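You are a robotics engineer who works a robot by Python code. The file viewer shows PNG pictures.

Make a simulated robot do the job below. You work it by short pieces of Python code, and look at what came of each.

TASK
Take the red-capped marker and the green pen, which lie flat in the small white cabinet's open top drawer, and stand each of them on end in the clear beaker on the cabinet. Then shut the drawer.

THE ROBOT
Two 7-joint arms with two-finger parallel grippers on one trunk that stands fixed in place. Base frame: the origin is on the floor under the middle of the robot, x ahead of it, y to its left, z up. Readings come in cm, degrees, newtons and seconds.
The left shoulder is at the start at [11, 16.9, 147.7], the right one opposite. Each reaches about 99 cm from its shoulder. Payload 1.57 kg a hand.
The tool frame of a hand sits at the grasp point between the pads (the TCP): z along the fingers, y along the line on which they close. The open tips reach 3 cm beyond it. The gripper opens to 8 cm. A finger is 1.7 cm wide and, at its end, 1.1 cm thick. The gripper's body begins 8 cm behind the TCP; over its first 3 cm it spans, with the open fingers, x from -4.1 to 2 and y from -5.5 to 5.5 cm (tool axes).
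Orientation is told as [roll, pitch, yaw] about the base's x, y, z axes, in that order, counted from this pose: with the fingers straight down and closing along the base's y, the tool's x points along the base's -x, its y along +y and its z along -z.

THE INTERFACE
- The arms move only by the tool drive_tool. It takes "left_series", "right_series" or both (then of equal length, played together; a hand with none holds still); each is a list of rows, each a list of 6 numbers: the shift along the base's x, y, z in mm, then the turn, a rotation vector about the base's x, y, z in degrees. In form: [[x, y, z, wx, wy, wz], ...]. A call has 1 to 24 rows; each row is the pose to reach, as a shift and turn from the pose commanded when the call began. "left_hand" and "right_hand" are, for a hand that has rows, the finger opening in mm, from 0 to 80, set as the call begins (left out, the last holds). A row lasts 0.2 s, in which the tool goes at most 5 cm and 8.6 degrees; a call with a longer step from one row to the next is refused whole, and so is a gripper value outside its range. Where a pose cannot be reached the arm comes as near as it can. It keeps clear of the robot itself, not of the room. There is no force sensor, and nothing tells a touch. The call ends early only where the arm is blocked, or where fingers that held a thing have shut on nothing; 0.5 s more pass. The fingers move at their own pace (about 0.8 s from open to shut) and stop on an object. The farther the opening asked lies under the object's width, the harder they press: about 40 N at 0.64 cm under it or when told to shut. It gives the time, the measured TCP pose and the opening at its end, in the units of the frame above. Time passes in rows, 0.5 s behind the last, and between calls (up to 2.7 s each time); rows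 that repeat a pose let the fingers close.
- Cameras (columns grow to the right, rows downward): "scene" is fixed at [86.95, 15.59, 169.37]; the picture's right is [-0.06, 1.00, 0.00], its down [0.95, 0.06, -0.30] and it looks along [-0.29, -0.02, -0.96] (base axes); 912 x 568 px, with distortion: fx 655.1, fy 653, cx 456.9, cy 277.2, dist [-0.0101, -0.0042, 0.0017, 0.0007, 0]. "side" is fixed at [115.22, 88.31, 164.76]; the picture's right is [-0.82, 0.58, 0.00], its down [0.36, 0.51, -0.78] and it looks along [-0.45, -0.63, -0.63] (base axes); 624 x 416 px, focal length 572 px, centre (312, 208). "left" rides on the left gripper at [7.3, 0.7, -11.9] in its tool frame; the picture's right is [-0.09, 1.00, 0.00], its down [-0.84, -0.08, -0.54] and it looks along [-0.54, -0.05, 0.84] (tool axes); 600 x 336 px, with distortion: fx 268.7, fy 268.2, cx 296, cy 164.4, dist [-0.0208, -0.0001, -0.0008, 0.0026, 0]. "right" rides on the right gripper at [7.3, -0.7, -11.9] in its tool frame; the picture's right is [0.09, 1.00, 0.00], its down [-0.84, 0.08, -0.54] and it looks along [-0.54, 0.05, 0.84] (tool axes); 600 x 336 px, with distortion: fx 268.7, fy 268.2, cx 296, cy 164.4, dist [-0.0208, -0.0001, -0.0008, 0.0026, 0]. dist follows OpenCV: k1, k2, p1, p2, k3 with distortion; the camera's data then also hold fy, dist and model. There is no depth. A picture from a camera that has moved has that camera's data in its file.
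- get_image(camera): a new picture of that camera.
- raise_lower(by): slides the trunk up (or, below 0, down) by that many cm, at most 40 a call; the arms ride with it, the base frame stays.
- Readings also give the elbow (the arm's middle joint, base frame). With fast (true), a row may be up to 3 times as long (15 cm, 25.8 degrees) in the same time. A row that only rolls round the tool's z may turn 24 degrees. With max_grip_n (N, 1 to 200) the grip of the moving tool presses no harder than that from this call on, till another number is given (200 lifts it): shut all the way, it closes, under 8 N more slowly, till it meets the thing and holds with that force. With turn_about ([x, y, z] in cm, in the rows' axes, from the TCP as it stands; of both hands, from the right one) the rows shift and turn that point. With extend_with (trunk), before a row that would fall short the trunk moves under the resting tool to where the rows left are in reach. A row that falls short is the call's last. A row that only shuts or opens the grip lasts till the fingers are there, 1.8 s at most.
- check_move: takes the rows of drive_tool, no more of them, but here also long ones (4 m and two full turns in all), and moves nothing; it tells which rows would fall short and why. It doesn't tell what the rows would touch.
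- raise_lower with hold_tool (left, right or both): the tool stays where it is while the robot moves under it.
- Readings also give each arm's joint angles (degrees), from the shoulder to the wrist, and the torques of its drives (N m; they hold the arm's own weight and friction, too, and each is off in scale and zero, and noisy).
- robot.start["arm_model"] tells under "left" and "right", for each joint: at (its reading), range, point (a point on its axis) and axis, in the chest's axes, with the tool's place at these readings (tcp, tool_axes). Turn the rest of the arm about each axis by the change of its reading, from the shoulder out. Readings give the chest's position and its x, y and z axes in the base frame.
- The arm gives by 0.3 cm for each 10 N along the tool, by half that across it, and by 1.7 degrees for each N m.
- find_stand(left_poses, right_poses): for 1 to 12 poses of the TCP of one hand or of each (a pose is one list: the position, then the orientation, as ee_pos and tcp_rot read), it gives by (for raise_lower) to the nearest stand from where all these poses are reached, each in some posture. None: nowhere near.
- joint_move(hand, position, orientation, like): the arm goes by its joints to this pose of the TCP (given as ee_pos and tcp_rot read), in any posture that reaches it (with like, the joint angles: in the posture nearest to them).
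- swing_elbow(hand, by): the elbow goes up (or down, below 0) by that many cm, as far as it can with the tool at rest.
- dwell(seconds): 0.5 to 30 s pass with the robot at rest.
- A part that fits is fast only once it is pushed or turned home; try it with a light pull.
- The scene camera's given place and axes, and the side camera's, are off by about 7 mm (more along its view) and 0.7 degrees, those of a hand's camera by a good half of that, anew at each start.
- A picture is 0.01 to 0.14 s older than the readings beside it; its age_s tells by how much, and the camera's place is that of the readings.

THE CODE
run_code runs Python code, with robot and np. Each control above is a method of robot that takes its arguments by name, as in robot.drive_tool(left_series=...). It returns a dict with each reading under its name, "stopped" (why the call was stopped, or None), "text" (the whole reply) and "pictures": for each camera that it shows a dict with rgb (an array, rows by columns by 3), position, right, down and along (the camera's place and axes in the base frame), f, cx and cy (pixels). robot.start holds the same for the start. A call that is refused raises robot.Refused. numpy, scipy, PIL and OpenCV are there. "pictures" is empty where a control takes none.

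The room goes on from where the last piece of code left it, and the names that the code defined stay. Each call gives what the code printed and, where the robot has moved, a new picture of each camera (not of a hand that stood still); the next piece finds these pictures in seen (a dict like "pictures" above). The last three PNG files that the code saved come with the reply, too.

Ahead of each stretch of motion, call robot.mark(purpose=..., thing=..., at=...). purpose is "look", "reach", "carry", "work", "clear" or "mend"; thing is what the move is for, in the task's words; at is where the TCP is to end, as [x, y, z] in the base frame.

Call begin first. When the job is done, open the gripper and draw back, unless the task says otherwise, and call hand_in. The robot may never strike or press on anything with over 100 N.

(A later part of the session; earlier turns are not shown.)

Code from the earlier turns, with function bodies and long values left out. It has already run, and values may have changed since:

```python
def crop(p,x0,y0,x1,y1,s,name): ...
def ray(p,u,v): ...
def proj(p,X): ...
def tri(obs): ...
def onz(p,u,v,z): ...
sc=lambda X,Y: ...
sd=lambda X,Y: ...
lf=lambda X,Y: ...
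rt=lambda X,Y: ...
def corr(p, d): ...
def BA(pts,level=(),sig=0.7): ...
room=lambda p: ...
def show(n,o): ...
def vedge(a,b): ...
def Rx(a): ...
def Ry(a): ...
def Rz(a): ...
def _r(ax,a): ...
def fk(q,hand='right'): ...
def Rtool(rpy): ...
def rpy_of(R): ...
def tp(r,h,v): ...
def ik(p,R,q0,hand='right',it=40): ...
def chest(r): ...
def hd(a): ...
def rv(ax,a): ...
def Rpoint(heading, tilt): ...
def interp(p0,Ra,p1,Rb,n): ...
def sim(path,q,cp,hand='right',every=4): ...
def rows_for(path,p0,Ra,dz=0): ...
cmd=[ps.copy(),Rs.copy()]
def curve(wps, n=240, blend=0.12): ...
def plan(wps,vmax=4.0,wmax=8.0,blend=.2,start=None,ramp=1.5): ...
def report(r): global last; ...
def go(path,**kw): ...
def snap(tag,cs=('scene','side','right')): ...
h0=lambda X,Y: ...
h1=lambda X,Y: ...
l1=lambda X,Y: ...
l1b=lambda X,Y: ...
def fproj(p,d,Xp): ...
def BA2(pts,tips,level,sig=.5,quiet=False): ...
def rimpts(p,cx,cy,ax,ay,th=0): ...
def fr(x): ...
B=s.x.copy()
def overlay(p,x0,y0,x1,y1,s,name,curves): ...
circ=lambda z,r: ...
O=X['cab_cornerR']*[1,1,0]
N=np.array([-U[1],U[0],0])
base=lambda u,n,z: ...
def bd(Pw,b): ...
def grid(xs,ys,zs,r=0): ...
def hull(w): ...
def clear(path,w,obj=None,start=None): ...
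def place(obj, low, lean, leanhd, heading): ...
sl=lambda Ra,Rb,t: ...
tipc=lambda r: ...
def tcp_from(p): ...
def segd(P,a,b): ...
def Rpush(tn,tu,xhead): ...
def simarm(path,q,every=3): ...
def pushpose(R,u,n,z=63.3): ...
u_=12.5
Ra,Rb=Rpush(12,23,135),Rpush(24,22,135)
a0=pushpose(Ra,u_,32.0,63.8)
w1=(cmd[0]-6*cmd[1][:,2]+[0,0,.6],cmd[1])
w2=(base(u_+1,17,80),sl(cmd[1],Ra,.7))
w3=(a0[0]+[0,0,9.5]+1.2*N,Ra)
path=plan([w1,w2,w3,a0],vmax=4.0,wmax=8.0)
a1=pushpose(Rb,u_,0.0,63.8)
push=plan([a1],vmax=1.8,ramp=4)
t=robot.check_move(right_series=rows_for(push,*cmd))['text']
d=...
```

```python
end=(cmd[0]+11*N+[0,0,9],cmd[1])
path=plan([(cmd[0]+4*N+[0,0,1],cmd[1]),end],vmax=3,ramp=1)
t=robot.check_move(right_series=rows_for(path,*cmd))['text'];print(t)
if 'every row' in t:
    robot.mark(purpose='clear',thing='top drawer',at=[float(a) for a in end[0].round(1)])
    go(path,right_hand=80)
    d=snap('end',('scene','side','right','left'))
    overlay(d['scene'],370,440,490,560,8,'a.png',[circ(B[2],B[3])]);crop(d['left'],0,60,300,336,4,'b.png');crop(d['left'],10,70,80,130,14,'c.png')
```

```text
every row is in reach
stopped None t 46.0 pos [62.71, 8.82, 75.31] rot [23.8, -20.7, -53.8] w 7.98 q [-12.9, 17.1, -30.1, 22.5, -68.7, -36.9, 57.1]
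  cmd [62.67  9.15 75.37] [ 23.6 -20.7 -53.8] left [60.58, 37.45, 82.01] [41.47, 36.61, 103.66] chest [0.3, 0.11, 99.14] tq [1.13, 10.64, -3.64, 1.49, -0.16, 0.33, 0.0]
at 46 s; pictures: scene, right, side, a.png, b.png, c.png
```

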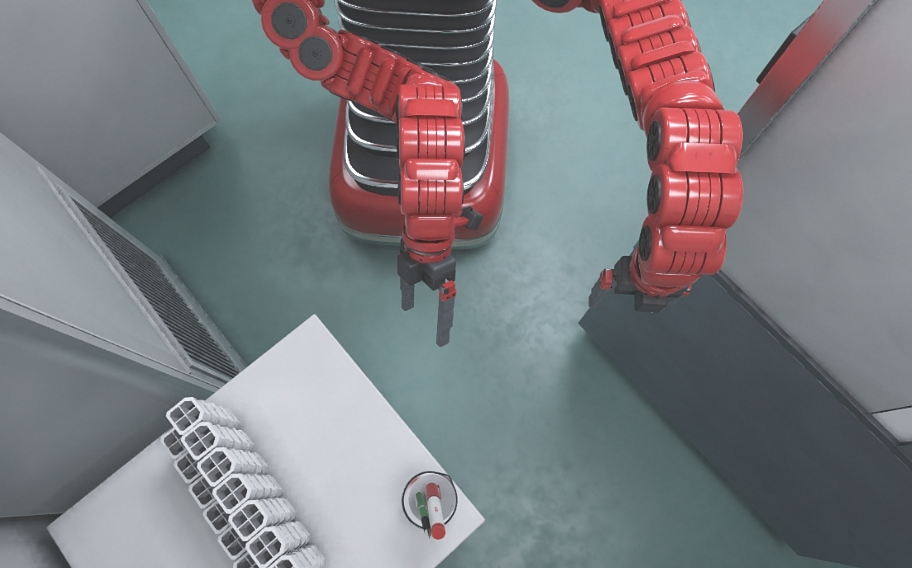

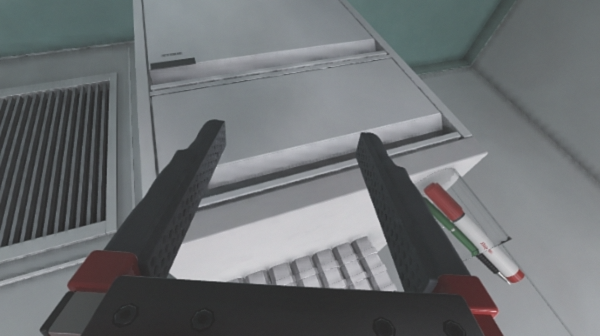

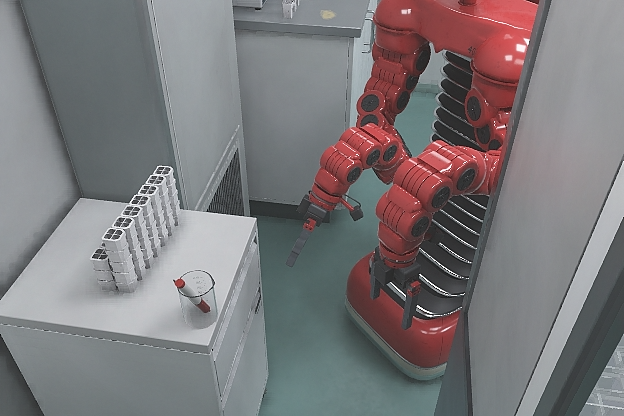

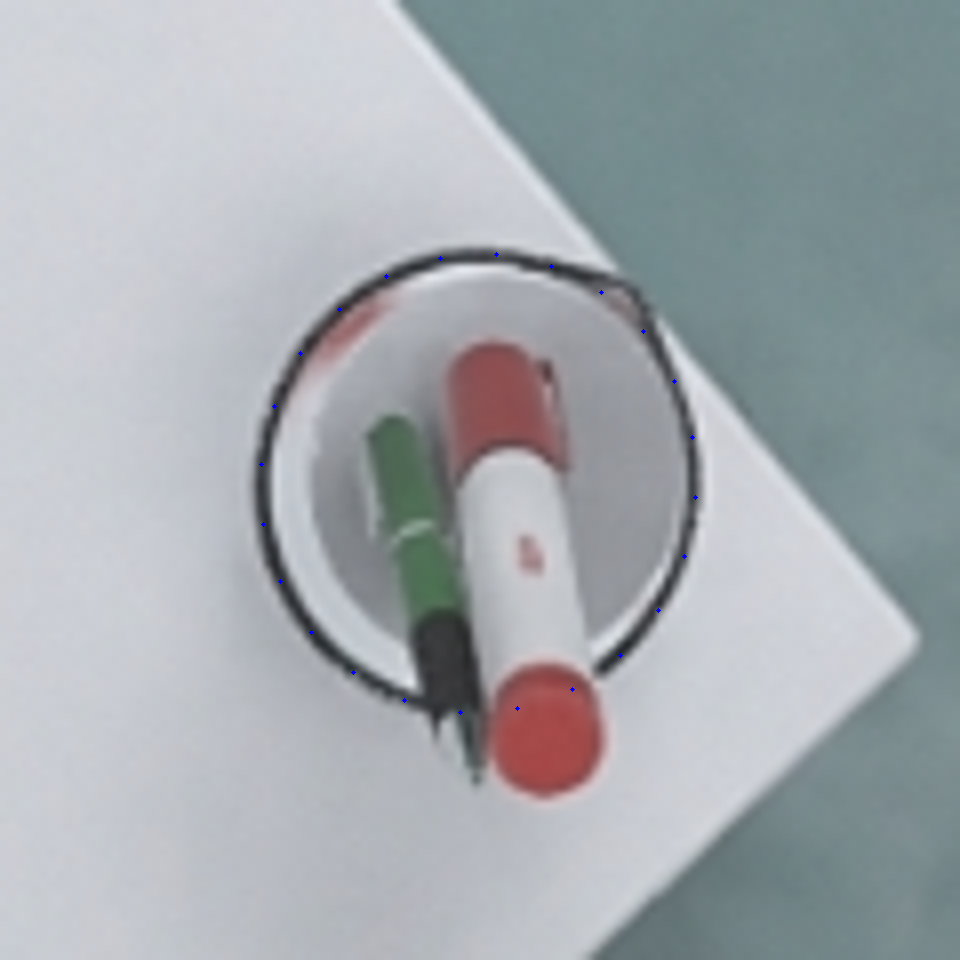

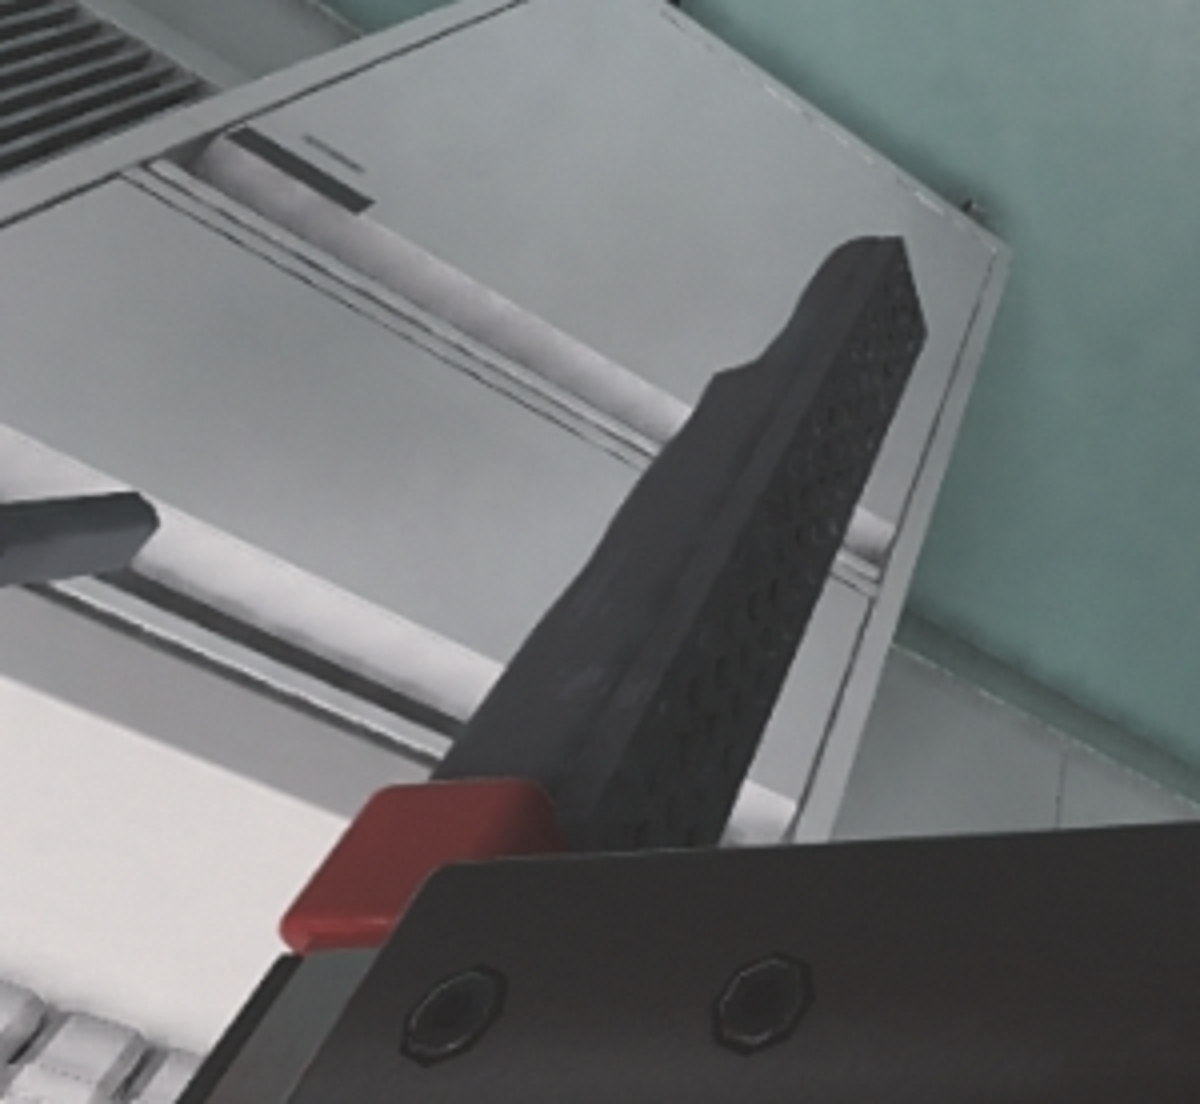

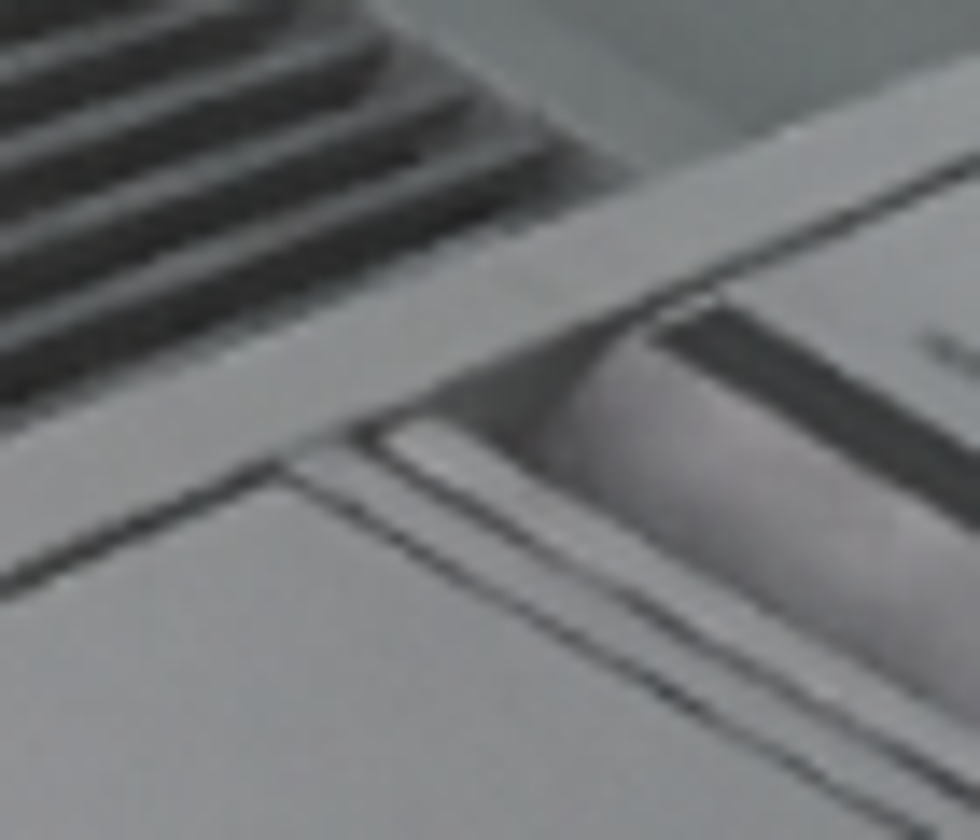

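Request:
hand_in()

```text
Handed in.
```

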